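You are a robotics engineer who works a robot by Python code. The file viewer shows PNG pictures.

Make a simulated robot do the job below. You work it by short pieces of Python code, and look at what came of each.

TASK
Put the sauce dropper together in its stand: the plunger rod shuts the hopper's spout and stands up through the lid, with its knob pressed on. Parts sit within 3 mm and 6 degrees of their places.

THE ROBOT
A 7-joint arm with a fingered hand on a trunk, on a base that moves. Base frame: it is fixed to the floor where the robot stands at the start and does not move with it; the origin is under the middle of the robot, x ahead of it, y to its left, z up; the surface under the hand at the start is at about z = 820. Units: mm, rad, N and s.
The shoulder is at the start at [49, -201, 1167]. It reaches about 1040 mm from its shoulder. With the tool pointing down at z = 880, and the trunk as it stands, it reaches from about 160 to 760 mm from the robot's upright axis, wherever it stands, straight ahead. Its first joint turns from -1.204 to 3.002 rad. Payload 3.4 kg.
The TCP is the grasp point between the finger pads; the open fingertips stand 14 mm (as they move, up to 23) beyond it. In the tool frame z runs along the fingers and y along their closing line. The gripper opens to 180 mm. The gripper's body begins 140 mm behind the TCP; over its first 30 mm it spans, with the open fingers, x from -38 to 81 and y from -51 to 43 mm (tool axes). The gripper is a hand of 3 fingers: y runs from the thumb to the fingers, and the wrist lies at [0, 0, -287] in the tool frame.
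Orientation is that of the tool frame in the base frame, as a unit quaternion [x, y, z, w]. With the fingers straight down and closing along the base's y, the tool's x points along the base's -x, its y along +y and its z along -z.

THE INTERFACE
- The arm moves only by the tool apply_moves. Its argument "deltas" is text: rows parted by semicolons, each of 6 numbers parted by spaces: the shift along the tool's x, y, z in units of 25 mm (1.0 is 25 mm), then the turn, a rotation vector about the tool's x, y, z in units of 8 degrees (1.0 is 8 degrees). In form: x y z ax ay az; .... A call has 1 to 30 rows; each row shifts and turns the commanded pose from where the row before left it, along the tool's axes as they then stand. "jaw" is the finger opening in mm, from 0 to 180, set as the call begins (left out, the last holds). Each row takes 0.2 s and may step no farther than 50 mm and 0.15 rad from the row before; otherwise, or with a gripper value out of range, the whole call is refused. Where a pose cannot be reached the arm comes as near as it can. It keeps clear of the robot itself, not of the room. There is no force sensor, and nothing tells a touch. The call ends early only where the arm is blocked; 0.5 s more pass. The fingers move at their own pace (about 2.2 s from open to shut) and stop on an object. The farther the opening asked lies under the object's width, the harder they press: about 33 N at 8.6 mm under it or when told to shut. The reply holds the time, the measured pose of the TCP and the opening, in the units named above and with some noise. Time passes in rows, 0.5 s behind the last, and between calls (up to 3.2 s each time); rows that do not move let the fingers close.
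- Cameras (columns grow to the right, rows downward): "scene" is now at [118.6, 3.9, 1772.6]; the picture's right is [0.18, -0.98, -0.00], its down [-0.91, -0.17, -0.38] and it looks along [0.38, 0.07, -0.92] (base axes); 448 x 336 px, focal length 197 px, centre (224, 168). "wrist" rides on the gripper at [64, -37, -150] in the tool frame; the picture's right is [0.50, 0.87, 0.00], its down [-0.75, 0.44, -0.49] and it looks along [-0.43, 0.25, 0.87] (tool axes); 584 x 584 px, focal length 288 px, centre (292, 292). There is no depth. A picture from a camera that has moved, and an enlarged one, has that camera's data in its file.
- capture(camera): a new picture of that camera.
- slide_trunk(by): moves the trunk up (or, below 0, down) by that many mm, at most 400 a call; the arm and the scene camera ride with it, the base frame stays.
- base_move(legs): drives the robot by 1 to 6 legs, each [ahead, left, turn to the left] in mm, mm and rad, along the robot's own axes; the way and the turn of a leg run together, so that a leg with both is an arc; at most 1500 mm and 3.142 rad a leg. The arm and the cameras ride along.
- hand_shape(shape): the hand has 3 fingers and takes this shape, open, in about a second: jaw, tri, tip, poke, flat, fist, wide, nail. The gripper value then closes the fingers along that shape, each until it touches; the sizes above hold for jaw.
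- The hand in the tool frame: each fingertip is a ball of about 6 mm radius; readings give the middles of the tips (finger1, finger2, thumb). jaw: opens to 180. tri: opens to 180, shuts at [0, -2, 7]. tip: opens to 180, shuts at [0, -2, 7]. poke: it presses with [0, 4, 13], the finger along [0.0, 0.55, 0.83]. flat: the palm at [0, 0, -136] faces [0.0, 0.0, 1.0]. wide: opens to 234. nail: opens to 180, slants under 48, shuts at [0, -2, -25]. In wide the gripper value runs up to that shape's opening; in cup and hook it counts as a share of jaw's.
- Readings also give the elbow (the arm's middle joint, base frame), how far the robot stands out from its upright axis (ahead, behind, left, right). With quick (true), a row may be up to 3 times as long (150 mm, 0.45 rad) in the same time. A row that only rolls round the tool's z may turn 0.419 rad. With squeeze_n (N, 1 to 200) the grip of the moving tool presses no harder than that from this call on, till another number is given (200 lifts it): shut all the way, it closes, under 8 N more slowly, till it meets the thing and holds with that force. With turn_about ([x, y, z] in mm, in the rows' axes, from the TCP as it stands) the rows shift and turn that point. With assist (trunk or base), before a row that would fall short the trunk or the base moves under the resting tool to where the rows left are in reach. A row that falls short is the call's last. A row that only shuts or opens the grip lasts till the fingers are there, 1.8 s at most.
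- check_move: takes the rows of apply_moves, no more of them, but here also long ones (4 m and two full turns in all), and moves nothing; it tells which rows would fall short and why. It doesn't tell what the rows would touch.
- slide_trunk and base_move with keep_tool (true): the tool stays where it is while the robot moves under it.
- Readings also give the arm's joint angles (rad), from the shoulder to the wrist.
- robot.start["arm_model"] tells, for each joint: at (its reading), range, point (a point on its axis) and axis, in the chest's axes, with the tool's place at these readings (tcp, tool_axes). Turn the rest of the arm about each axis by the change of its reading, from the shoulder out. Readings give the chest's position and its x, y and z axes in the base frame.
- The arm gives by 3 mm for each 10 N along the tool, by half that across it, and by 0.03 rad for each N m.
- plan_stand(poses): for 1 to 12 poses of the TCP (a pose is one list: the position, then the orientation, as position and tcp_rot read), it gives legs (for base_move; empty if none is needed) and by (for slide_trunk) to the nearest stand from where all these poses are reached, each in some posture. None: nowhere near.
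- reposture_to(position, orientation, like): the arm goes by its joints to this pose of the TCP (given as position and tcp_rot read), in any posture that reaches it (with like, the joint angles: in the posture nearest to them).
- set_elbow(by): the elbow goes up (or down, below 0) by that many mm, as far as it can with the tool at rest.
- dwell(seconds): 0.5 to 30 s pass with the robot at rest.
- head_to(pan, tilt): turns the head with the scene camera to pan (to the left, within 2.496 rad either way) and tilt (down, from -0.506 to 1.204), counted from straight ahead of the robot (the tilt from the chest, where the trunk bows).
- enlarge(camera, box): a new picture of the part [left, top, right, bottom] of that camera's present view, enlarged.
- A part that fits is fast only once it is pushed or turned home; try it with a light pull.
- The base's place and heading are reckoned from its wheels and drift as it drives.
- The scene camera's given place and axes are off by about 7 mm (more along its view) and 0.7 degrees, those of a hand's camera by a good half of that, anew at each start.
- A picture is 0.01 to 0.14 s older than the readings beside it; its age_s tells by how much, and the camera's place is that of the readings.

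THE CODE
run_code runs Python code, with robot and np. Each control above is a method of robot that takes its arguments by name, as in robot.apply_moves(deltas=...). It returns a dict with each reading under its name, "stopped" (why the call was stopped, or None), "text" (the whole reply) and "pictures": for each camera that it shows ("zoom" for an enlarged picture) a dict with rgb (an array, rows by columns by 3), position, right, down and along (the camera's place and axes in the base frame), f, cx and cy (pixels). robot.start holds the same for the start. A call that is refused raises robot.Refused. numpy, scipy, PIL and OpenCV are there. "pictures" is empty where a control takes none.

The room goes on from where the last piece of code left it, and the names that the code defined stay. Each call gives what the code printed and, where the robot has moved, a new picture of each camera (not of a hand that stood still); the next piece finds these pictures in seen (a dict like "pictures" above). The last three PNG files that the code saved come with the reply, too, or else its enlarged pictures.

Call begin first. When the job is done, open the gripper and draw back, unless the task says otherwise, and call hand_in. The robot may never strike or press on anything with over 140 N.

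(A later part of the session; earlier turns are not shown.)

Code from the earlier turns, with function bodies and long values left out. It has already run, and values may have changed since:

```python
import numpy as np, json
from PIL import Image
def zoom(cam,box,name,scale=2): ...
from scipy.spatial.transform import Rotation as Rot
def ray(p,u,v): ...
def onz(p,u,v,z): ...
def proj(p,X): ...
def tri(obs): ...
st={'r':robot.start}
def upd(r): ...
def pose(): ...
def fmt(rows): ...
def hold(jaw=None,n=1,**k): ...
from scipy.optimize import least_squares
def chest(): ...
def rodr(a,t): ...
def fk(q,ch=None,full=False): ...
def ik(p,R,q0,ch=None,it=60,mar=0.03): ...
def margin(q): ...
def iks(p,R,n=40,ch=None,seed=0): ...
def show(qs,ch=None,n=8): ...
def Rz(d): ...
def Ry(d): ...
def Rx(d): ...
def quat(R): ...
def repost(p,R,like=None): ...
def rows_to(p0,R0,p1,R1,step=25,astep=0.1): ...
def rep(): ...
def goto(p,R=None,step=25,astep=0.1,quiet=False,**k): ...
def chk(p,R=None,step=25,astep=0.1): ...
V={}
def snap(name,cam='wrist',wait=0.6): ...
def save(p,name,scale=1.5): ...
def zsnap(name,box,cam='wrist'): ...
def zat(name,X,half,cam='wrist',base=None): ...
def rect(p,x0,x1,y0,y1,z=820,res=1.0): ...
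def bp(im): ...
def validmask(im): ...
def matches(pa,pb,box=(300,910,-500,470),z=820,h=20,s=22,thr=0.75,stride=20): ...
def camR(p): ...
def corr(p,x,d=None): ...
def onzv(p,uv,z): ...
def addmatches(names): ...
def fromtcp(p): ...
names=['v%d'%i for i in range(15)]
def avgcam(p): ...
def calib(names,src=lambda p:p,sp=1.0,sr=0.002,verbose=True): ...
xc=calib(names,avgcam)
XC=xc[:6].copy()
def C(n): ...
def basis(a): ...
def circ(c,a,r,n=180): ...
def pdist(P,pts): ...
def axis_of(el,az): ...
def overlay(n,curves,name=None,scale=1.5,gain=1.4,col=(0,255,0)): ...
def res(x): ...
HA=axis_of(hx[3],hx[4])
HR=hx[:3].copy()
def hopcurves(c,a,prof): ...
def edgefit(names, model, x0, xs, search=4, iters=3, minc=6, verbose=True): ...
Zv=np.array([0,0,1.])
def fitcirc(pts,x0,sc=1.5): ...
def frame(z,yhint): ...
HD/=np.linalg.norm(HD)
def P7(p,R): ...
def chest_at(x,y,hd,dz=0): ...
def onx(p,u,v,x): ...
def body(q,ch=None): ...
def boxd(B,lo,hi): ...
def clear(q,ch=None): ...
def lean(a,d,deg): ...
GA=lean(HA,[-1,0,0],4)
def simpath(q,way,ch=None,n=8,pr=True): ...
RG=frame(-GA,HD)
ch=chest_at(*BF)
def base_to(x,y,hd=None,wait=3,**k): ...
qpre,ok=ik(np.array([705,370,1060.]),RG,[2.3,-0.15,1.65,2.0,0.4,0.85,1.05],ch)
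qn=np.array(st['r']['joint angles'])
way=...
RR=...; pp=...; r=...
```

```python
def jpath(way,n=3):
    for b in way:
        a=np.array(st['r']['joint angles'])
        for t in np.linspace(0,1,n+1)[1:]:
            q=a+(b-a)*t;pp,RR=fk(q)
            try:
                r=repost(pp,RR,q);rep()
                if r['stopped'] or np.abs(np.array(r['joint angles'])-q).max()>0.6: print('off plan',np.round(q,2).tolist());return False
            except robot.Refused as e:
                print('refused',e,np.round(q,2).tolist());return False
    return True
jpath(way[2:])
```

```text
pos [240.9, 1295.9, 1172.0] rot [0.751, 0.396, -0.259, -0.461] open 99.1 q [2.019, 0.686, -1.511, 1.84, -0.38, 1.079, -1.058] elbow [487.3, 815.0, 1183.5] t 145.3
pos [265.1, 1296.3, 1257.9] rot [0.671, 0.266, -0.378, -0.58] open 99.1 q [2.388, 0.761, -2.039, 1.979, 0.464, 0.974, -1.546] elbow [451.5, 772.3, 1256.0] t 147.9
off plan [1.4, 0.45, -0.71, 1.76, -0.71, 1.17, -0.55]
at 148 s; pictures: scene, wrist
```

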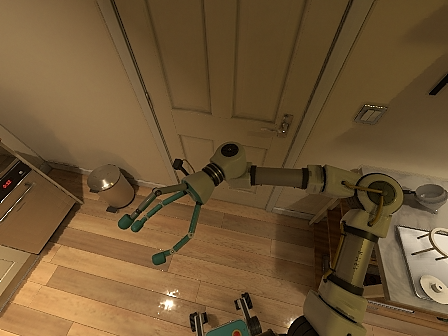

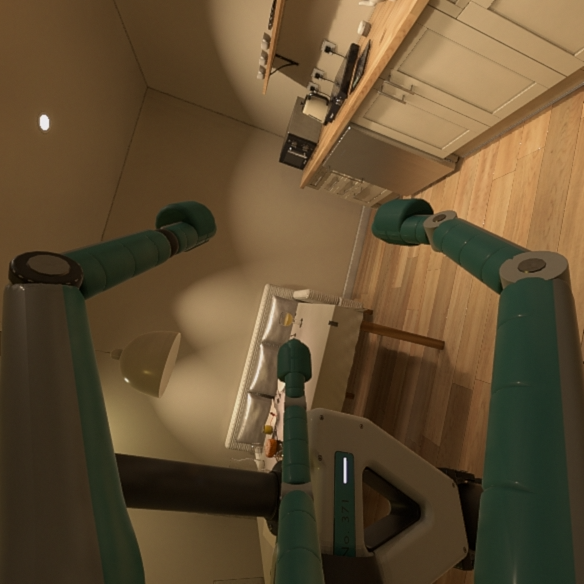

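```python
c0,C0=chest()
RG=frame(-GA,HD)@Rz(120)
for b in [(300,900,-30),(350,980,-40),(420,1020,-50),(480,1050,-65),(400,1050,-30),(520,1080,-50)]:
    ch=chest_at(*b);print(b)
    qs=iks(HR+20*HA,RG,n=80,ch=ch)
    qs=[q for q in qs if q[0]>1 and q[2]<-1]
    for q in qs[:5]: print('  ',np.round(q,2).tolist(),'m%.2f'%margin(q),fk(q,ch,True)[2][3],clear(q,ch))
```

```text
(300, 900, -30)
   [2.19, 0.5, -2.08, 1.68, 1.46, -1.83, 1.47] m0.17 [ 469.2  383.9 1224.4] {'wall': 37, 'shelf': 151, 'brk': 46, 'sw': 67, 'rod': 216, 'rack': 121, 'stand': 418}
   [2.12, 0.5, -1.91, 1.29, -1.87, 1.89, -2.07] m0.12 [ 478.2  382.4 1205.4] {'wall': 36, 'shelf': 125, 'brk': 18, 'sw': 59, 'rod': 206, 'rack': 99, 'stand': 419}
   [2.42, 0.28, -2.54, 1.28, -1.37, 1.51, -2.05] m0.03 [ 494.3  452.2 1300.6] {'wall': 35, 'shelf': 66, 'brk': 17, 'sw': 59, 'rod': 308, 'rack': 146, 'stand': 486}
(350, 980, -40)
   [2.25, 0.33, -2.22, 1.16, -1.65, 1.6, -2.21] m0.35 [ 475.4  480.1 1249.5] {'wall': 44, 'shelf': 99, 'brk': 23, 'sw': 56, 'rod': 307, 'rack': 146, 'stand': 510}
   [2.13, 0.43, -2.04, 1.57, 1.36, -1.76, 1.29] m0.25 [ 456.1  451.5 1211. ] {'wall': 41, 'shelf': 162, 'brk': 47, 'sw': 63, 'rod': 274, 'rack': 112, 'stand': 485}
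   [2.04, 0.43, -1.8, 1.18, -1.99, 1.83, -2.26] m0.18 [ 464.5  448.3 1187.1] {'wall': 48, 'shelf': 126, 'brk': 26, 'sw': 55, 'rod': 265, 'rack': 83, 'stand': 488}
   [1.9, 0.48, -1.7, 1.55, 1.12, -1.97, 1.21] m0.03 [ 454.4  432.7 1137.9] {'wall': 42, 'shelf': 161, 'brk': 47, 'sw': 59, 'rod': 247, 'rack': 34, 'stand': 479}
   [2.38, 0.2, -2.54, 1.16, -1.37, 1.41, -2.22] m0.03 [ 492.2  518.8 1290.5] {'wall': 45, 'shelf': 72, 'brk': 23, 'sw': 56, 'rod': 318, 'rack': 146, 'stand': 535}
(420, 1020, -50)
   [2.24, 0.27, -2.17, 1.16, -1.68, 1.54, -2.28] m0.39 [ 477.8  515.8 1249.4] {'wall': 49, 'shelf': 100, 'brk': 27, 'sw': 55, 'rod': 318, 'rack': 146, 'stand': 535}
   [2.24, 0.31, -2.19, 1.57, 1.44, -1.56, 1.23] m0.37 [ 464.8  509.1 1248.6] {'wall': 42, 'shelf': 141, 'brk': 47, 'sw': 60, 'rod': 318, 'rack': 146, 'stand': 535}
   [2.0, 0.38, -1.7, 1.19, -2.07, 1.8, -2.36] m0.21 [ 462.5  482.  1175.1] {'wall': 48, 'shelf': 125, 'brk': 31, 'sw': 54, 'rod': 296, 'rack': 82, 'stand': 520}
   [2.01, 0.4, -1.86, 1.56, 1.2, -1.81, 1.17] m0.20 [ 451.9  477.4 1173.9] {'wall': 43, 'shelf': 161, 'brk': 47, 'sw': 56, 'rod': 293, 'rack': 82, 'stand': 517}
   [1.83, 0.39, -1.39, 1.22, -2.33, 1.94, -2.45] m0.06 [ 462.1  473.6 1124.4] {'wall': 46, 'shelf': 124, 'brk': 36, 'sw': 52, 'rod': 284, 'rack': 41, 'stand': 509}
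(480, 1050, -65)
   [2.17, 0.07, -2.05, 1.02, -1.72, 1.49, -2.43] m0.48 [ 482.9  566.  1231. ] {'wall': 47, 'shelf': 109, 'brk': 35, 'sw': 53, 'rod': 318, 'rack': 146, 'stand': 535}
   [2.21, 0.09, -2.15, 1.44, 1.44, -1.47, 1.1] m0.41 [ 474.2  567.8 1243.8] {'wall': 45, 'shelf': 147, 'brk': 47, 'sw': 52, 'rod': 318, 'rack': 146, 'stand': 535}
   [1.95, 0.18, -1.78, 1.42, 1.11, -1.75, 1.02] m0.26 [ 456.3  533.5 1157.1] {'wall': 47, 'shelf': 160, 'brk': 48, 'sw': 47, 'rod': 318, 'rack': 100, 'stand': 535}
   [1.92, 0.15, -1.54, 1.06, -2.2, 1.75, -2.52] m0.25 [ 466.9  536.8 1153.5] {'wall': 45, 'shelf': 124, 'brk': 40, 'sw': 51, 'rod': 318, 'rack': 100, 'stand': 535}
   [1.75, 0.15, -1.23, 1.1, -2.51, 1.89, -2.64] m0.11 [ 469.2  532.6 1099.6] {'wall': 42, 'shelf': 124, 'brk': 46, 'sw': 50, 'rod': 317, 'rack': 81, 'stand': 535}
(400, 1050, -30)
   [2.11, 0.84, -1.86, 1.35, -2.05, 1.81, -2.33] m0.20 [ 462.9  472.2 1180.2] {'wall': 49, 'shelf': 125, 'brk': 29, 'sw': 54, 'rod': 288, 'rack': 83, 'stand': 514}
   [2.4, 0.74, -2.42, 1.73, 1.38, -1.59, 1.26] m0.15 [ 464.4  497.1 1250.6] {'wall': 41, 'shelf': 140, 'brk': 47, 'sw': 62, 'rod': 318, 'rack': 146, 'stand': 532}
   [2.41, 0.69, -2.42, 1.33, -1.71, 1.53, -2.25] m0.14 [ 480.2  507.1 1260.8] {'wall': 47, 'shelf': 94, 'brk': 25, 'sw': 56, 'rod': 318, 'rack': 146, 'stand': 535}
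   [1.92, 0.9, -1.72, 1.71, 1.05, -1.95, 1.13] m0.06 [ 452.9  461.2 1129. ] {'wall': 44, 'shelf': 161, 'brk': 47, 'sw': 54, 'rod': 276, 'rack': 37, 'stand': 510}
   [1.85, 0.88, -1.42, 1.38, -2.31, 1.97, -2.44] m0.04 [ 462.9  462.9 1120.7] {'wall': 47, 'shelf': 124, 'brk': 35, 'sw': 53, 'rod': 277, 'rack': 31, 'stand': 502}
(520, 1080, -50)
   [2.33, 0.54, -2.32, 1.73, 1.36, -1.47, 1.18] m0.25 [ 474.   546.8 1260.3] {'wall': 43, 'shelf': 136, 'brk': 47, 'sw': 57, 'rod': 318, 'rack': 146, 'stand': 535}
   [2.0, 0.64, -1.68, 1.36, -2.13, 1.76, -2.44] m0.24 [ 464.1  513.9 1166.4] {'wall': 46, 'shelf': 124, 'brk': 36, 'sw': 52, 'rod': 318, 'rack': 92, 'stand': 535}
   [2.41, 0.43, -2.45, 1.33, -1.59, 1.34, -2.33] m0.12 [ 502.3  568.4 1288.8] {'wall': 49, 'shelf': 75, 'brk': 29, 'sw': 54, 'rod': 318, 'rack': 146, 'stand': 535}
   [1.84, 0.68, -1.62, 1.7, 0.97, -1.9, 1.0] m0.11 [ 455.5  506.5 1116. ] {'wall': 47, 'shelf': 160, 'brk': 48, 'sw': 46, 'rod': 318, 'rack': 58, 'stand': 535}
   [1.71, 0.64, -1.19, 1.41, -2.46, 1.97, -2.61] m0.04 [ 468.5  507.4 1086.2] {'wall': 42, 'shelf': 124, 'brk': 45, 'sw': 50, 'rod': 298, 'rack': 50, 'stand': 532}
at 148 s; pictures: none, as the robot has not moved
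```

```python
BF=(450,1035,-58);ch=chest_at(*BF)
RG=frame(-GA,HD)@Rz(240)
qg,ok=ik(HR+20*HA,RG,[2.2,0.17,-2.1,1.1,-1.7,1.5,-0.3],ch);print(ok,np.round(qg,2).tolist(),clear(qg,ch))
qpre=simpath(qg,[((715,330,985),RG),((680,480,1060),RG)],ch)
pp,RR=fk(qpre);print(pp)
p,R=pose()
try:
    r=repost(pp,RR,qpre);rep()
except robot.Refused as e: print(e)
```

```text
True [2.2, 0.16, -2.11, 1.09, -1.7, 1.52, -0.26] {'wall': 49, 'shelf': 105, 'brk': 31, 'sw': 54, 'rod': 318, 'rack': 146, 'stand': 533}
     [715. 330. 985.] [2.32, 0.25, -2.09, 1.3, -1.67, 1.59, -0.2]
     [ 680.  480. 1060.] [2.52, 0.27, -1.97, 1.63, -1.49, 1.78, 0.03]
   margin 0.23 {'wall': 53, 'shelf': 48, 'brk': 31, 'sw': 55, 'rod': 319, 'rack': 139, 'stand': 534}
[ 527.9 1201.6 1060. ]
pos [529.0, 1201.9, 1060.0] rot [0.934, 0.003, 0.324, 0.153] open 99.2 q [2.508, 0.272, -1.937, 1.635, -1.501, 1.805, 0.042] elbow [408.1, 939.3, 1341.3] t 151.8
at 152 s; pictures: scene, wrist
```

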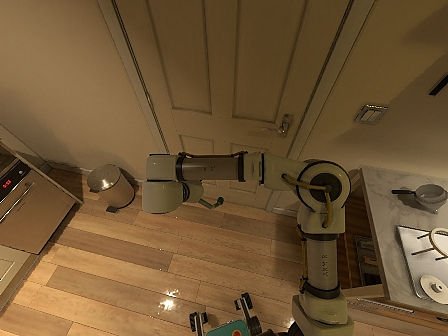

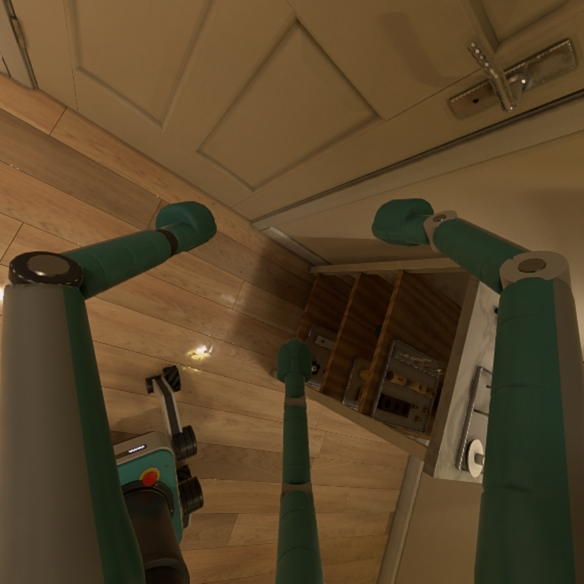

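```python
base_to(-41.5,1013.7,-58,wait=1)
base_to(380,1045,-58)
upd(robot.head_to(pan=0.2,tilt=1.0))
print(clear(np.array(st['r']['joint angles'])))
```

```text
base [-37.7, 1016.0, -1.049]
pos [168.8, 454.0, 1059.5] rot [0.677, -0.643, 0.127, 0.335] open 99.2 q [2.508, 0.274, -1.937, 1.637, -1.501, 1.805, 0.042] elbow [-98.0, 564.6, 1341.1] t 157.5
base [379.3, 1045.8, -1.023]
pos [606.8, 491.4, 1059.7] rot [0.686, -0.633, 0.132, 0.333] open 99.2 q [2.508, 0.272, -1.937, 1.637, -1.501, 1.805, 0.042] elbow [338.4, 594.0, 1342.1] t 164.4
{'wall': 176, 'shelf': 95, 'brk': 168, 'sw': 178, 'rod': 453, 'rack': 228, 'stand': 639}
at 166 s; pictures: scene, wrist
```

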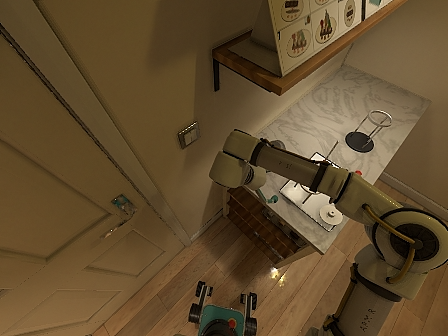

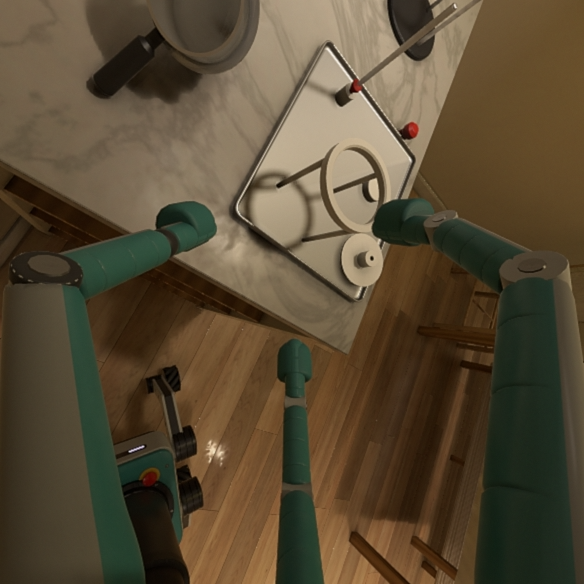

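```python
REF={k:corr(avgcam(V[k]),XC,xc[7+6*i:13+6*i]) for i,k in enumerate(names)}
ZT=xc[6]
def xf(p,T):   # move a camera by 4x4 T
    q=dict(p);q['position']=T[:3,:3]@p['position']+T[:3,3]
    for k in('right','down','along'):q[k]=T[:3,:3]@p[k]
    return q
def mkT(x,c=(600,100,820)):
    T=np.eye(4);T[:3,:3]=Rot.from_rotvec(x[3:6]).as_matrix();c=np.array(c,float);T[:3,3]=c-T[:3,:3]@c+x[:3];return T
TM=np.eye(4)  # current odometry frame -> map frame
def localize(ns,s=40,refs=('v0','v1','v2','v3','v4','v5','v6','v7','v8','v10','v11','v12','v14'),T0=None):
    T=TM.copy() if T0 is None else T0
    for ss in (s,8):
        D=[]
        for n in ns:
            for k in refs:
                m=matches(REF[k],xf(C(n),T),z=ZT,s=ss,stride=25,thr=0.72)
                if len(m): D.append((n,onzv(REF[k],m[:,:2],ZT),m[:,2:]))
        cs={n:C(n) for n in ns};c=np.concatenate([d[1] for d in D]).mean(0)
        def e(x): return np.concatenate([proj(xf(cs[n],mkT(x,c)@T),X)-uv for n,X,uv in D])
        dd=np.concatenate([X-onzv(xf(cs[n],T),uv,ZT) for n,X,uv in D]);x=np.r_[np.median(dd,0),0,0,0]
        for f in (5,1.5,0.6):
            x=least_squares(lambda x:np.r_[(lambda r:np.sign(r)*np.sqrt(np.log1p(r**2)))(e(x).ravel()/f)*0.5,x[2]/2,x[3:5]/0.003],x,x_scale=[1,1,1,.002,.002,.002]).x
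        T=mkT(x,c)@T;en=np.linalg.norm(e(x),axis=1)
    print('n',len(en),'inl',(en<1).sum(),'med %.2f'%np.median(en),'shift at',c.round(0),(T@np.r_[c,1])[:3]-c,'rot',np.degrees(Rot.from_matrix(T[:3,:3]).as_rotvec()).round(2).tolist())
    return T
def cur(X): Ti=np.linalg.inv(TM);return Ti[:3,:3]@np.array(X,float)+Ti[:3,3]
def curd(d): return TM[:3,:3].T@d
def clearm(q=None,ch=None):
    c,Cc=ch or chest();return clear(np.array(st['r']['joint angles']) if q is None else q,(TM[:3,:3]@c+TM[:3,3],TM[:3,:3]@Cc))
snap('w1');TM=localize(['w1']);print(clearm())
Image.fromarray(np.hstack([rect(xf(C('w1'),TM),300,930,-100,500),rect(REF['v0'],300,930,-100,500)])).save('a.png')
```

```text
n 254 inl 226 med 0.22 shift at [588. 196. 820.] [13.5  7.4 -1.1] rot [0.03, 0.01, 1.38]
{'wall': 173, 'shelf': 105, 'brk': 167, 'sw': 173, 'rod': 463, 'rack': 234, 'stand': 639}
at 166 s; pictures: scene, wrist, a.png
```

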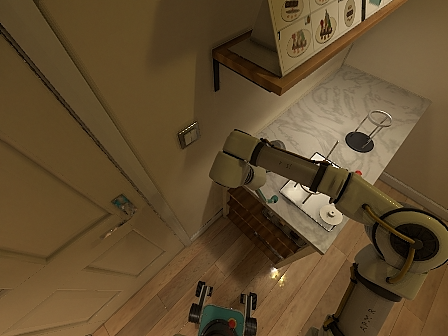

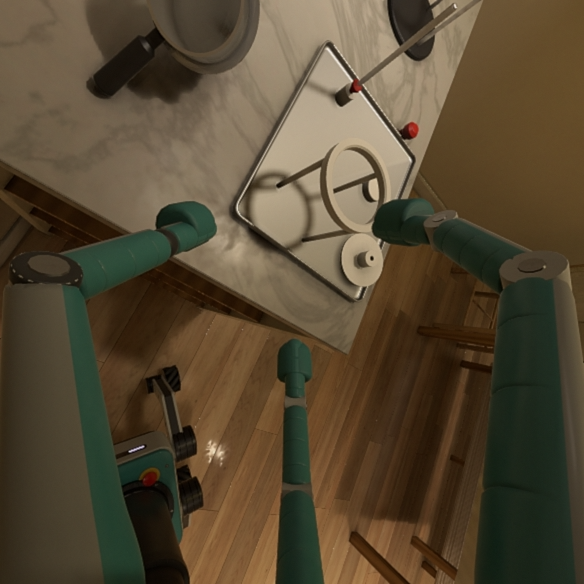

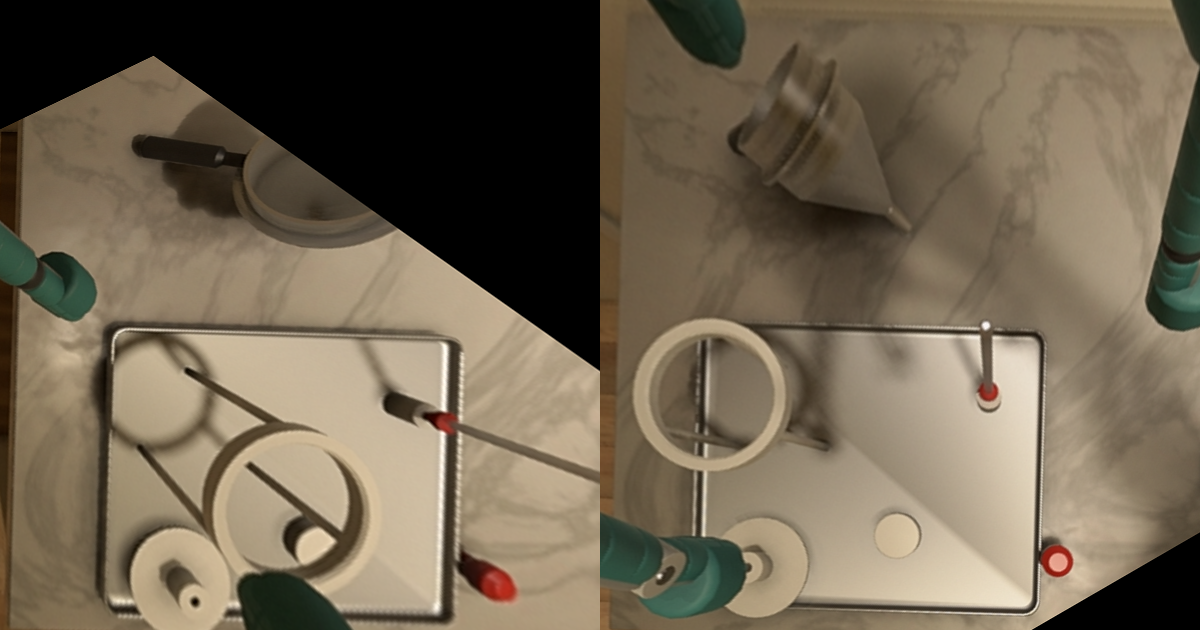

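```python
print('rack',tri([(REF['v14'],360,112),(xf(C('w1'),TM),353,189),(REF['v0'],396,270)]))
b=cur([450,1035,0]);base_to(b[0],b[1])
def gom(P,Rm,**k): return goto(cur(P),TM[:3,:3].T@Rm,**k)
hold(150)
gom((705,400,1025),RG,step=15);print(clearm())
snap('w2');TM=localize(['w2'],s=20)
```

```text
rack (array([511.2, 322.2, 935.1]), [array([-1.3,  3.5]), array([-0.4,  2.2]), array([-0.8,  1.6])])
base [455.2, 1031.4, -1.026]
pos [682.3, 473.5, 1060.7] rot [0.685, -0.634, 0.132, 0.334] open 99.2 q [2.51, 0.291, -1.937, 1.649, -1.504, 1.801, 0.042] elbow [400.9, 572.3, 1339.7] t 171.4
err [7.7 4.9 0.8] [-0.1  0.4  0.3]
pos [703.9, 395.1, 1026.8] rot [0.683, -0.636, 0.127, 0.338] open 150.3 q [2.382, 0.25, -2.007, 1.449, -1.616, 1.719, -0.08] elbow [427.3, 558.8, 1311.2] t 174.7
{'wall': 76, 'shelf': 48, 'brk': 52, 'sw': 72, 'rod': 407, 'rack': 192, 'stand': 599}
n 279 inl 236 med 0.28 shift at [645.  94. 820.] [15.6  9.7 -0.6] rot [-0.0, 0.1, 1.32]
at 175 s; pictures: scene, wrist
```

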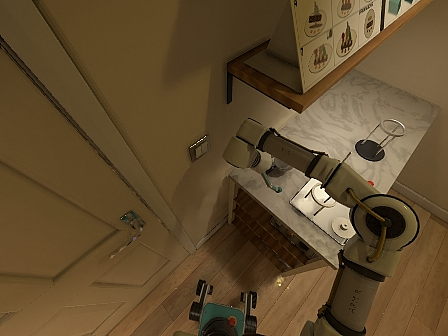

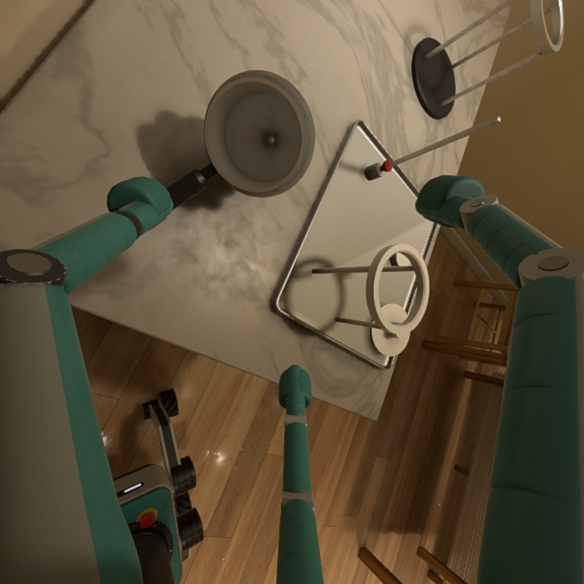

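```python
save(zat('h6',cur(HR),75),'a.png');save(zat('h6b',cur(HR-121*HA),49),'b.png')
gom(HR+75*HA+[-30,0,0],RG,step=15);print(clearm())
gom(HR+45*GA+[-10,0,0],RG,step=10);print(clearm())
snap('w3');zat('h7',cur(HR),150)
save(V['h7'],'c.png')
```

```text
err [0.9 0.2 0.1] [-0.3  0.4 -0.4]
pos [727.9, 317.4, 982.6] rot [0.678, -0.64, 0.127, 0.339] open 150.3 q [2.255, 0.208, -2.053, 1.213, -1.702, 1.618, -0.204] elbow [454.7, 541.1, 1268.5] t 177.2
{'wall': 56, 'shelf': 68, 'brk': 17, 'sw': 44, 'rod': 349, 'rack': 162, 'stand': 562}
err [-1.1 -0.6  0.8] [ 0.1 -0.1  0.2]
pos [733.3, 298.5, 962.1] rot [0.682, -0.638, 0.129, 0.333] open 150.3 q [2.213, 0.204, -2.061, 1.166, -1.723, 1.576, -0.229] elbow [459.3, 536.2, 1256.4] t 178.3
{'wall': 53, 'shelf': 86, 'brk': 21, 'sw': 47, 'rod': 334, 'rack': 154, 'stand': 549}
at 179 s; pictures: scene, wrist, a.png, b.png, c.png
```

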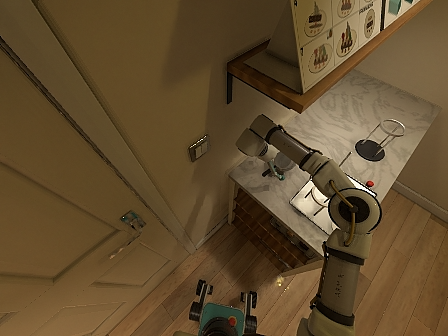

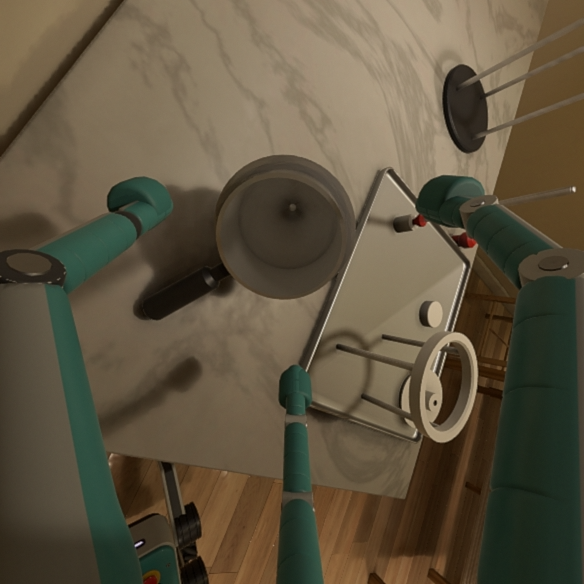

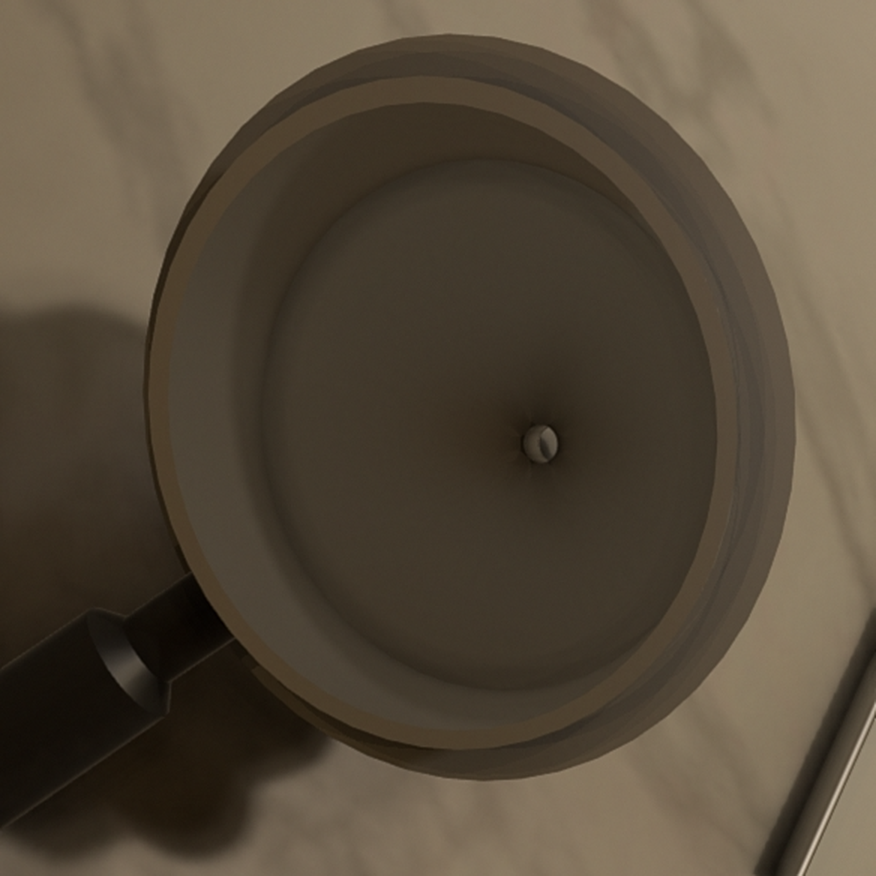

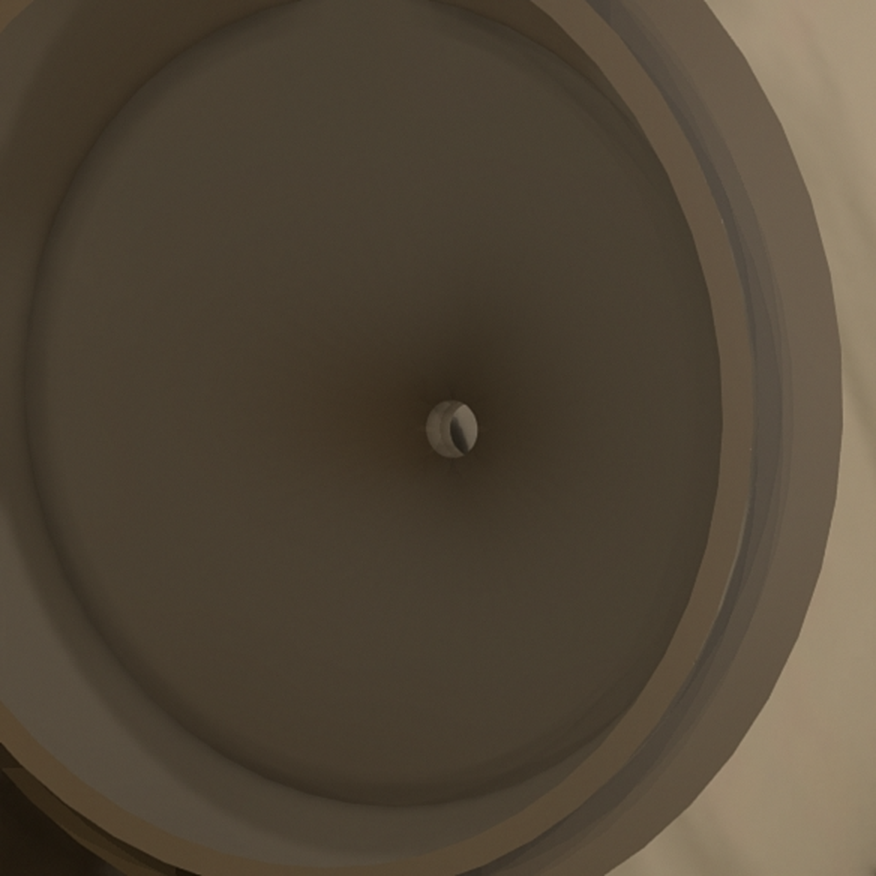

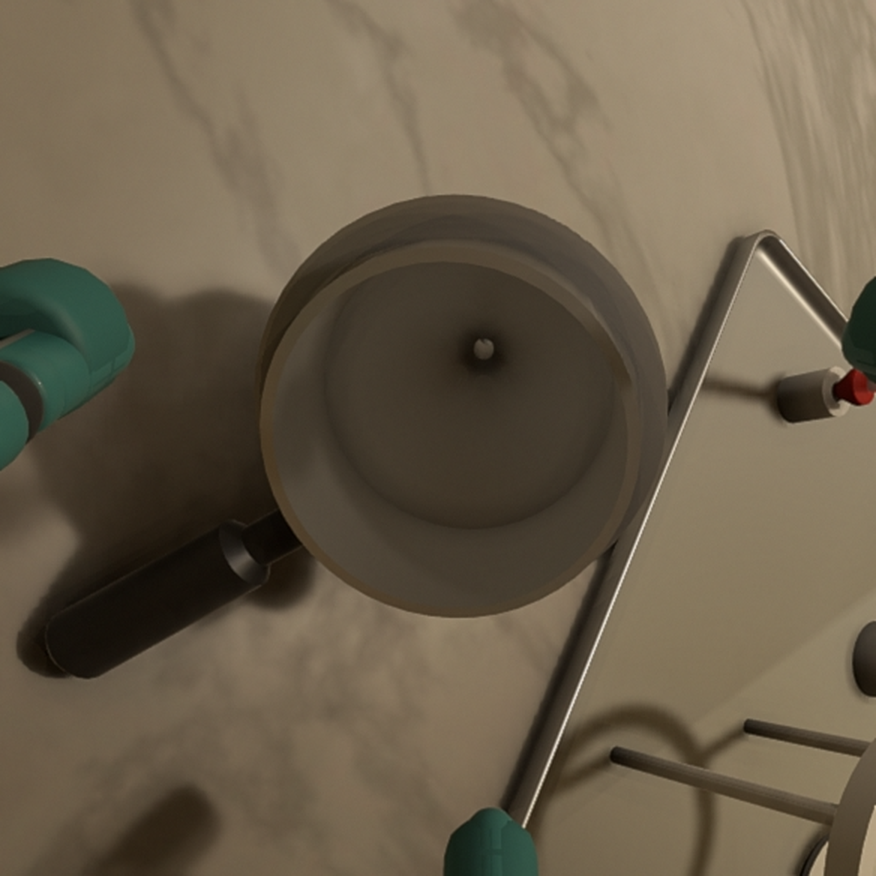

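```python
a0=curd(HA);el=np.arcsin(a0[2]);az=np.arctan2(a0[1],a0[0])
def hm(x,n):
    a=axis_of(x[3],x[4]);return [circ(x[:3],a,x[5]),circ(x[:3],a,x[6]),circ(x[:3]-a*x[7],a,3.5,24)]
print('hole',tri([(C('h6'),540/1.5,444/1.5),(C('h7'),484/1.5,349/1.5)]),cur(HR),cur(HR-121*HA))
x=edgefit(['h6','h7'],hm,np.r_[cur(HR),el,az,44.6,41.5,121],[1,1,1,.02,.02,1,1,1],search=5,minc=3,iters=4)
print(np.degrees(x[3:5]),np.degrees([el,az]))
a=axis_of(x[3],x[4])
ims=[overlay(n,hm(x,n)+[circ(x[:3]-26*a,a,54.3)],scale=1.3,gain=1.8) for n in ['h6','h7']]
Image.fromarray(np.hstack(ims)).save('a.png')
hx2=x
```

```text
hole (array([695.6, 198.9, 847.1]), [array([ 0.3, -0.1]), array([-0.2,  0.1])]) [733.  271.  927.9] [694.5 197.7 839.7]
[733.72, 271.9, 929.79, 0.78, 1.1, 44.58, 41.58, 110.32] med px 0.27 735
[44.6 63.1] [46.8 62.3]
at 179 s; pictures: a.png
```

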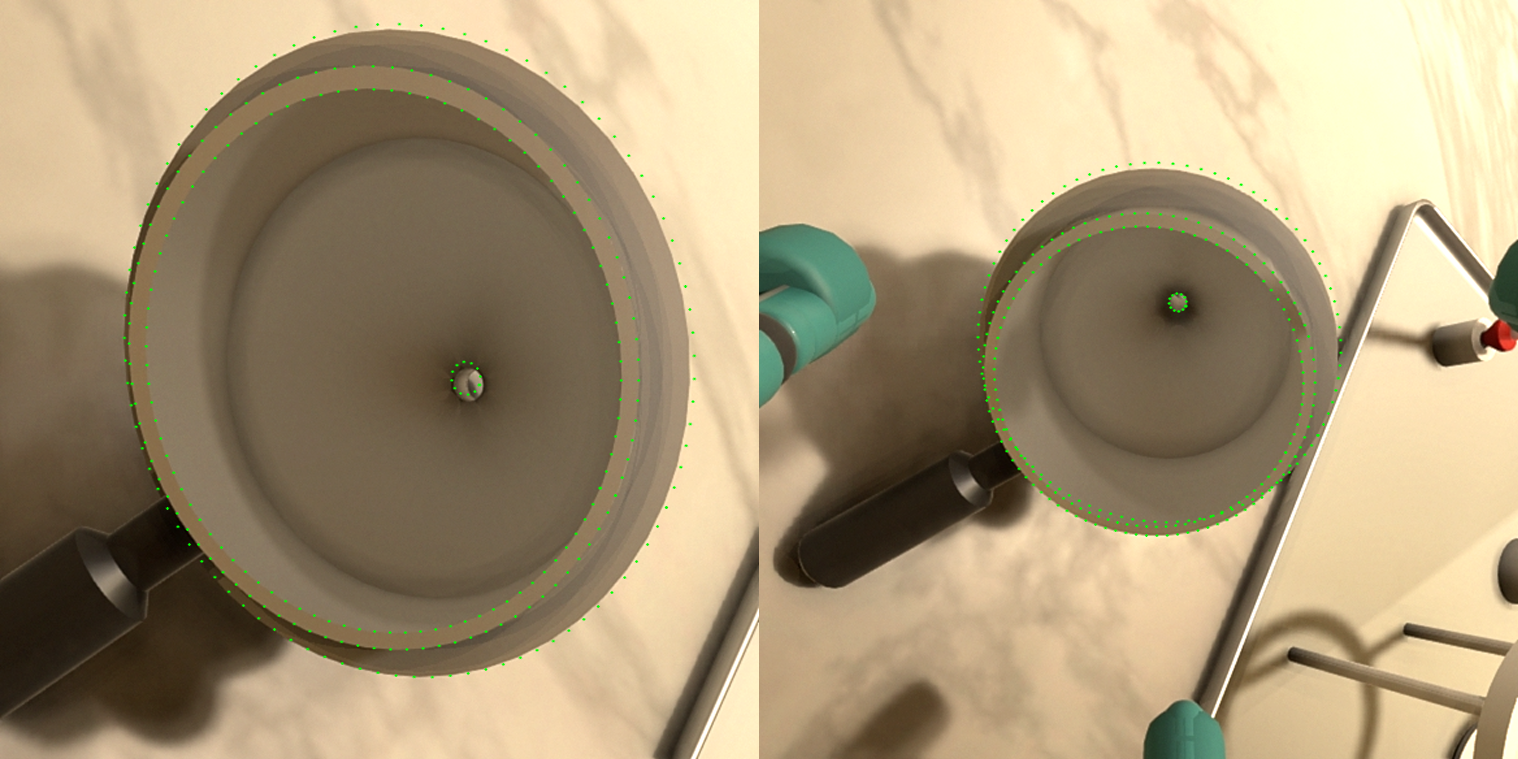

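```python
HRc=np.array([733.6,271.7,929.3]);HAc=axis_of(np.radians(45.6),np.radians(62.7))
HDc=-(Zv-HAc*(HAc@Zv));HDc/=np.linalg.norm(HDc)
GAc=lean(HAc,[-1,0,0],1.5);RGc=frame(-GAc,HDc)@Rz(240)
hold(135)
goto(HRc+20*HAc,RGc,step=8,astep=0.02);print(clearm())
goto(HRc-7*HAc,RGc,step=6);print(clearm())
goto(HRc-7*HAc,RGc,step=6)
hold(108,n=3)
snap('w4');save(zat('h8',HRc,170),'a.png');print(st['r']['fingertips'])
```

```text
err [-1.2 -0.9  0.3] [ 0.  -0.4 -0. ]
pos [738.8, 283.2, 943.9] rot [0.674, -0.638, 0.118, 0.353] open 133.4 q [2.162, 0.15, -2.086, 1.068, -1.745, 1.574, -0.251] elbow [485.3, 539.1, 1236.2] t 181.8
{'wall': 34, 'shelf': 103, 'brk': 18, 'sw': 38, 'rod': 330, 'rack': 156, 'stand': 545}
err [1.5 0.8 0.2] [ 0.2  0.5 -0.1]
pos [732.9, 268.1, 924.5] rot [0.675, -0.636, 0.112, 0.357] open 133.4 q [2.129, 0.157, -2.101, 1.04, -1.765, 1.548, -0.269] elbow [483.8, 534.3, 1227.4] t 183.2
{'wall': 38, 'shelf': 119, 'brk': 36, 'sw': 52, 'rod': 312, 'rack': 144, 'stand': 528}
err [-0.2 -0.4 -0.5] [-0.1  0.1  0. ]
pos [731.2, 266.9, 923.8] rot [0.674, -0.636, 0.116, 0.356] open 133.4 q [2.131, 0.164, -2.103, 1.051, -1.77, 1.541, -0.26] elbow [480.1, 534.4, 1227.4] t 183.8
[[52.8, 29.8, 7.1], [-51.8, 29.9, 7.3], [-0.4, -59.9, 6.5]]
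at 186 s; pictures: scene, wrist, a.png
```

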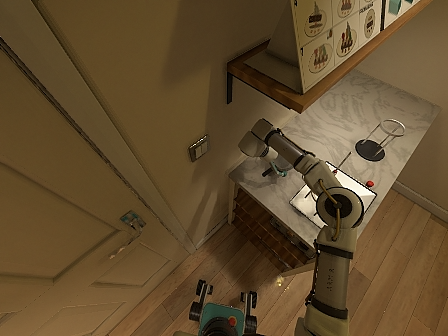

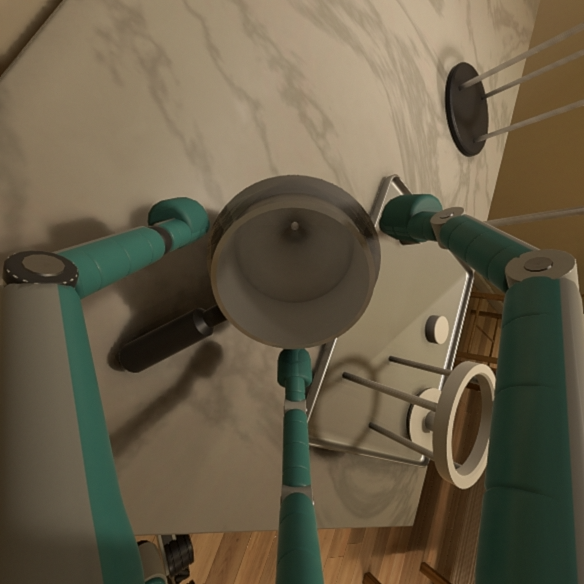

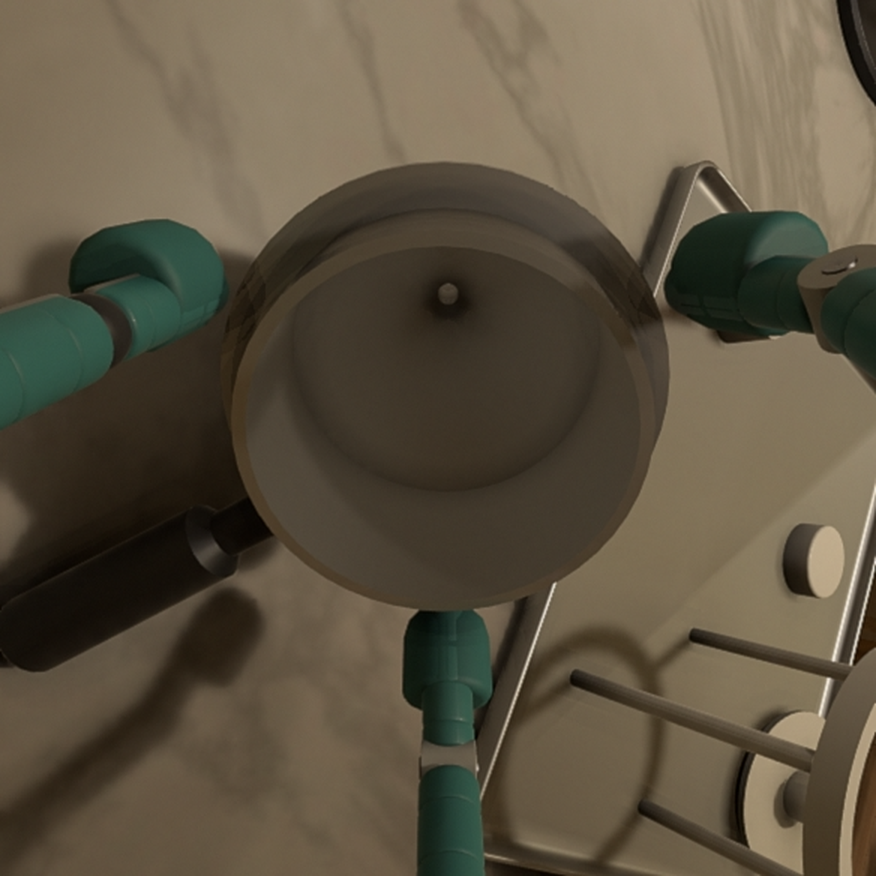

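```python
def hm2(x,n):
    a=axis_of(x[3],x[4]);return [circ(x[:3],a,44.6),circ(x[:3],a,41.6),circ(x[:3]-a*114,a,3.0,24)]
def hfit(n,c,a,search=8):
    # fit about a local frame to avoid the pole
    e,f=basis(a)
    ax=lambda x:(a+e*x[3]+f*x[4])/np.linalg.norm(a+e*x[3]+f*x[4])
    m=lambda x,n:[circ(x[:3],ax(x),44.6),circ(x[:3],ax(x),41.6),circ(x[:3]-ax(x)*114,ax(x),3.0,48)]
    x=edgefit([n],m,np.r_[c,0,0],[1,1,1,.02,.02],search=search,minc=3,iters=5,verbose=False)
    p=V[n];print('in tool: rim',p['tR'].T@(x[:3]-p['tp']),'tilt deg',np.degrees((p['tR'].T@ax(x))[:2]))
    return x[:3],ax(x),m(x,n)
c,a,cv=hfit('h8',HRc,HAc,4)
r=hold(80,n=8,squeeze_n=6);print(r['opening'],r['fingertips'])
r=hold(0,n=5,squeeze_n=25);print(r['opening'],r['fingertips'])
snap('w5');zat('h9',HRc,170)
c,a,cv=hfit('h9',c,a,5);overlay('h9',cv,'a.png',gain=1.8)
```

```text
in tool: rim [-0.1 -1.1 -7.8] tilt deg [-0.1 -1.8]
84.0 [[42.3, 24.2, 7.4], [-42.5, 25.3, 7.9], [1.1, -48.3, 7.2]]
81.6 [[41.7, 23.8, 6.8], [-42.2, 24.4, 6.9], [-0.1, -45.2, 6.2]]
in tool: rim [  1.6  -1.  -11.3] tilt deg [ 0.7 -1.6]
at 190 s; pictures: scene, wrist, a.png
```

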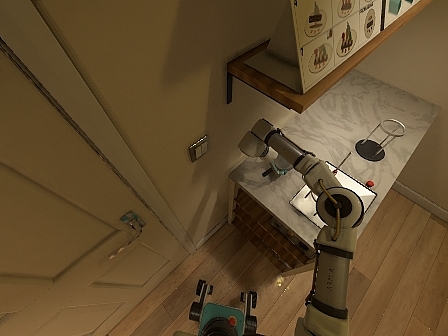

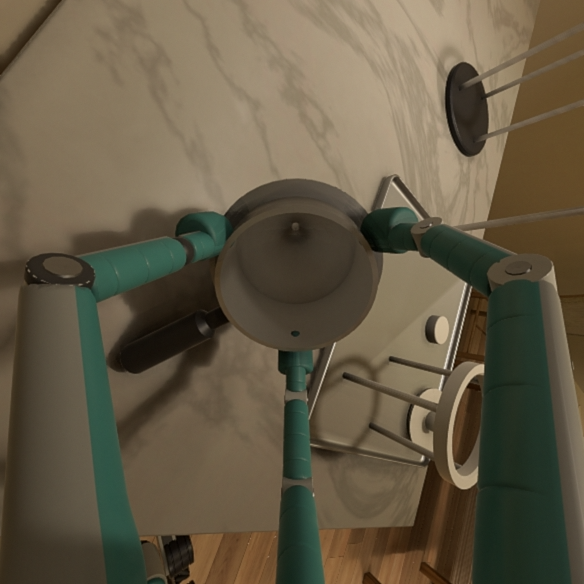

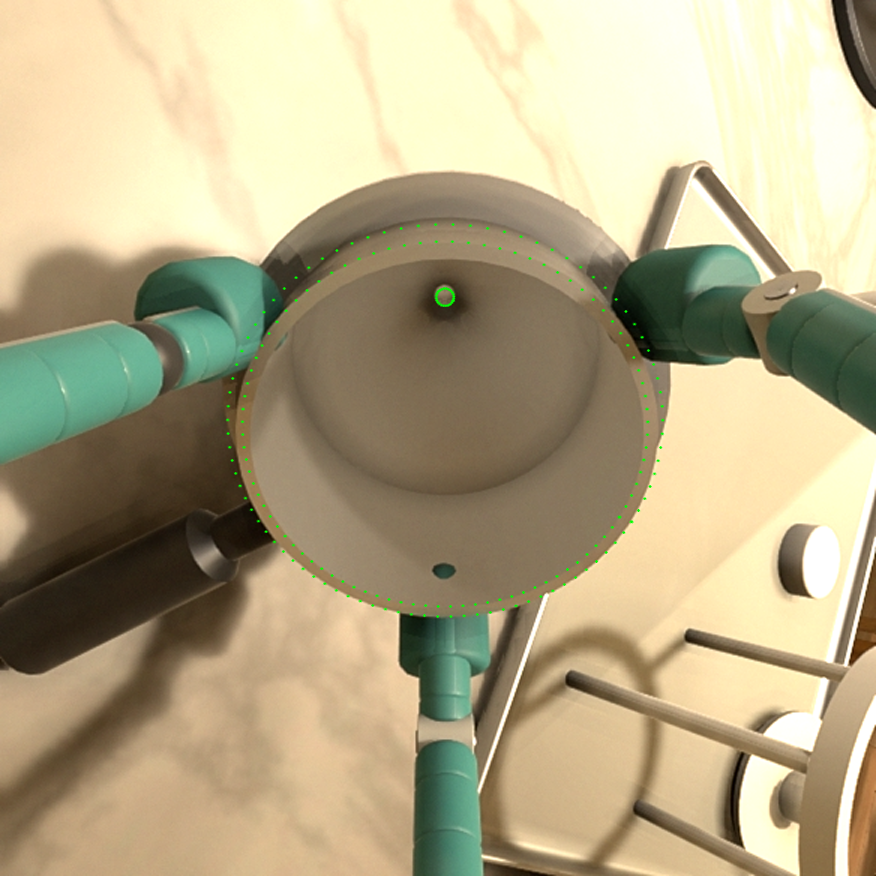

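```python
r=hold(0,n=3,squeeze_n=16);print(r['opening'],r['fingertips'])
p,R=pose();goto(p+[-4,0,12],R,step=4);goto(p+[-25,5,45],R,step=8);print(clearm())
snap('w6');p,R=pose();zat('h10',p,170)
c,a,cv=hfit('h10',p+R@[-1,0,-7],-R[:,2],3);overlay('h10',cv,'a.png',gain=1.8)
```

```text
82.2 [[41.7, 23.8, 6.8], [-42.9, 25.3, 6.7], [-0.2, -45.8, 6.0]]
err [-0.5  1.  -1.2] [0. 0. 0.]
pos [726.5, 267.5, 934.1] rot [0.674, -0.637, 0.118, 0.356] open 82.1 q [2.152, 0.178, -2.098, 1.07, -1.765, 1.553, -0.265] elbow [474.8, 532.7, 1234.2] t 192.1
err [ 1.  -0.4  0.2] [0. 0. 0.]
pos [707.0, 271.1, 968.5] rot [0.674, -0.637, 0.118, 0.356] open 82.1 q [2.236, 0.225, -2.112, 1.145, -1.726, 1.573, -0.276] elbow [450.2, 534.5, 1256.9] t 193.7
{'wall': 65, 'shelf': 86, 'brk': 35, 'sw': 70, 'rod': 302, 'rack': 139, 'stand': 516}
in tool: rim [-1.1  1.4 -5.3] tilt deg [1.1 1. ]
at 194 s; pictures: scene, wrist, a.png
```

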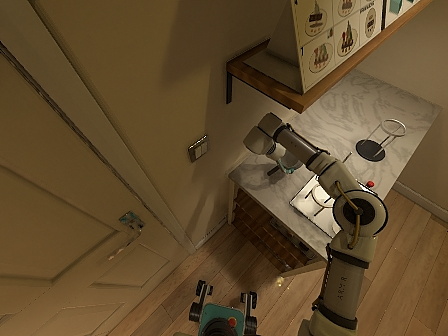

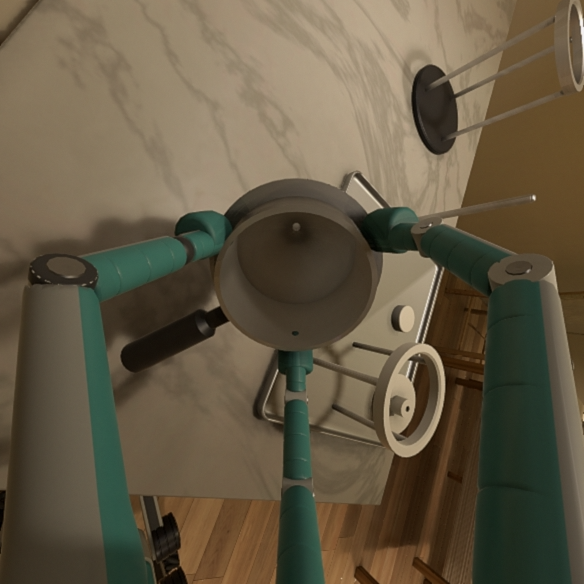

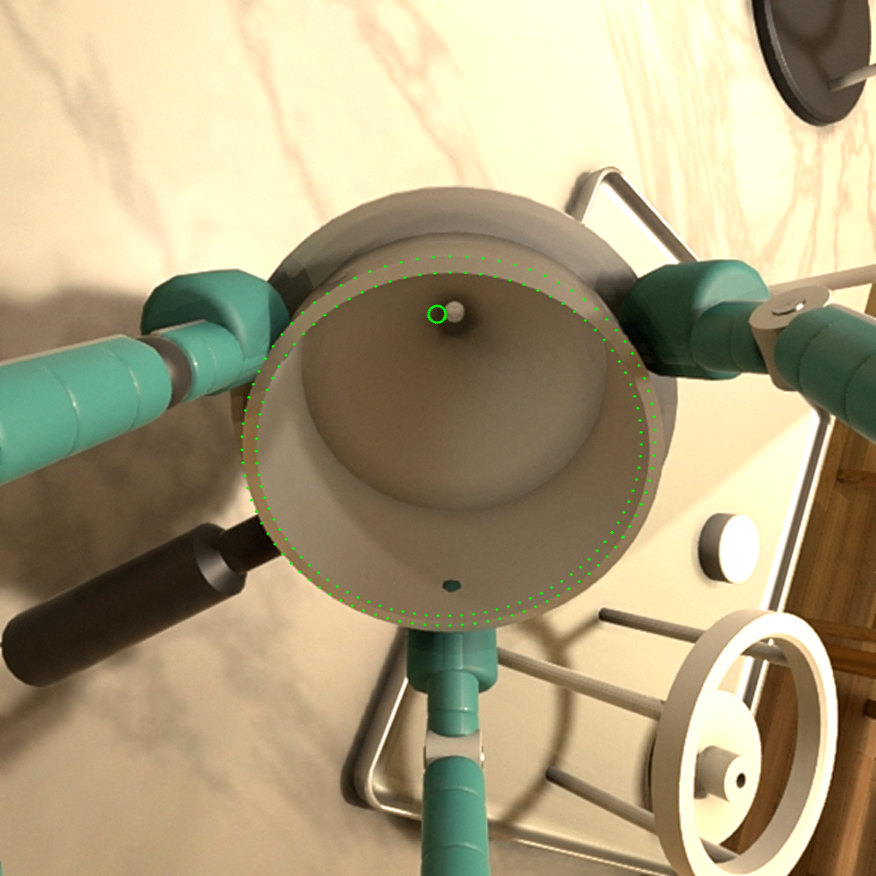

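```python
p,R=pose()
goto((690,380,1020),R,step=15);print(clearm())
goto((650,520,1060),R,step=20);print(clearm())
RV=Rot.from_rotvec((lambda v:v/np.linalg.norm(v)*np.arcsin(np.linalg.norm(v)))(np.cross(R[:,2],-Zv))).as_matrix()@R
simpath(np.array(st['r']['joint angles']),[((600,600,1080),RV)])
chk((600,600,1080),RV)
```

```text
err [-2.3  0.4  1.2] [-0.2 -0.   0. ]
pos [687.7, 380.4, 1021.2] rot [0.673, -0.637, 0.118, 0.357] open 82.0 q [2.388, 0.262, -2.037, 1.454, -1.634, 1.731, -0.086] elbow [423.8, 552.9, 1310.5] t 196.6
{'wall': 80, 'shelf': 51, 'brk': 50, 'sw': 74, 'rod': 390, 'rack': 176, 'stand': 595}
err [ 1.1 -1.6  0.6] [-0.  -0.1  0.1]
pos [651.1, 518.4, 1060.6] rot [0.674, -0.637, 0.118, 0.356] open 82.0 q [2.578, 0.234, -1.984, 1.754, -1.396, 1.812, 0.168] elbow [412.1, 600.7, 1370.6] t 198.7
{'wall': 105, 'shelf': 109, 'brk': 138, 'sw': 115, 'rod': 476, 'rack': 266, 'stand': 652}
     [ 600.  600. 1080.] [2.49, 0.71, -1.79, 1.82, -0.97, 1.7, 0.01]
   margin 0.21 {'wall': 127, 'shelf': 29, 'brk': 142, 'sw': 140, 'rod': 443, 'rack': 260, 'stand': 593}
every row is in reach
fingertips at the last pose, as now bent (base frame): [[576.0, 559.0, 1072.0], [570.0, 643.0, 1073.0], [645.0, 604.0, 1072.0]]
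at 199 s; pictures: scene, wrist
```

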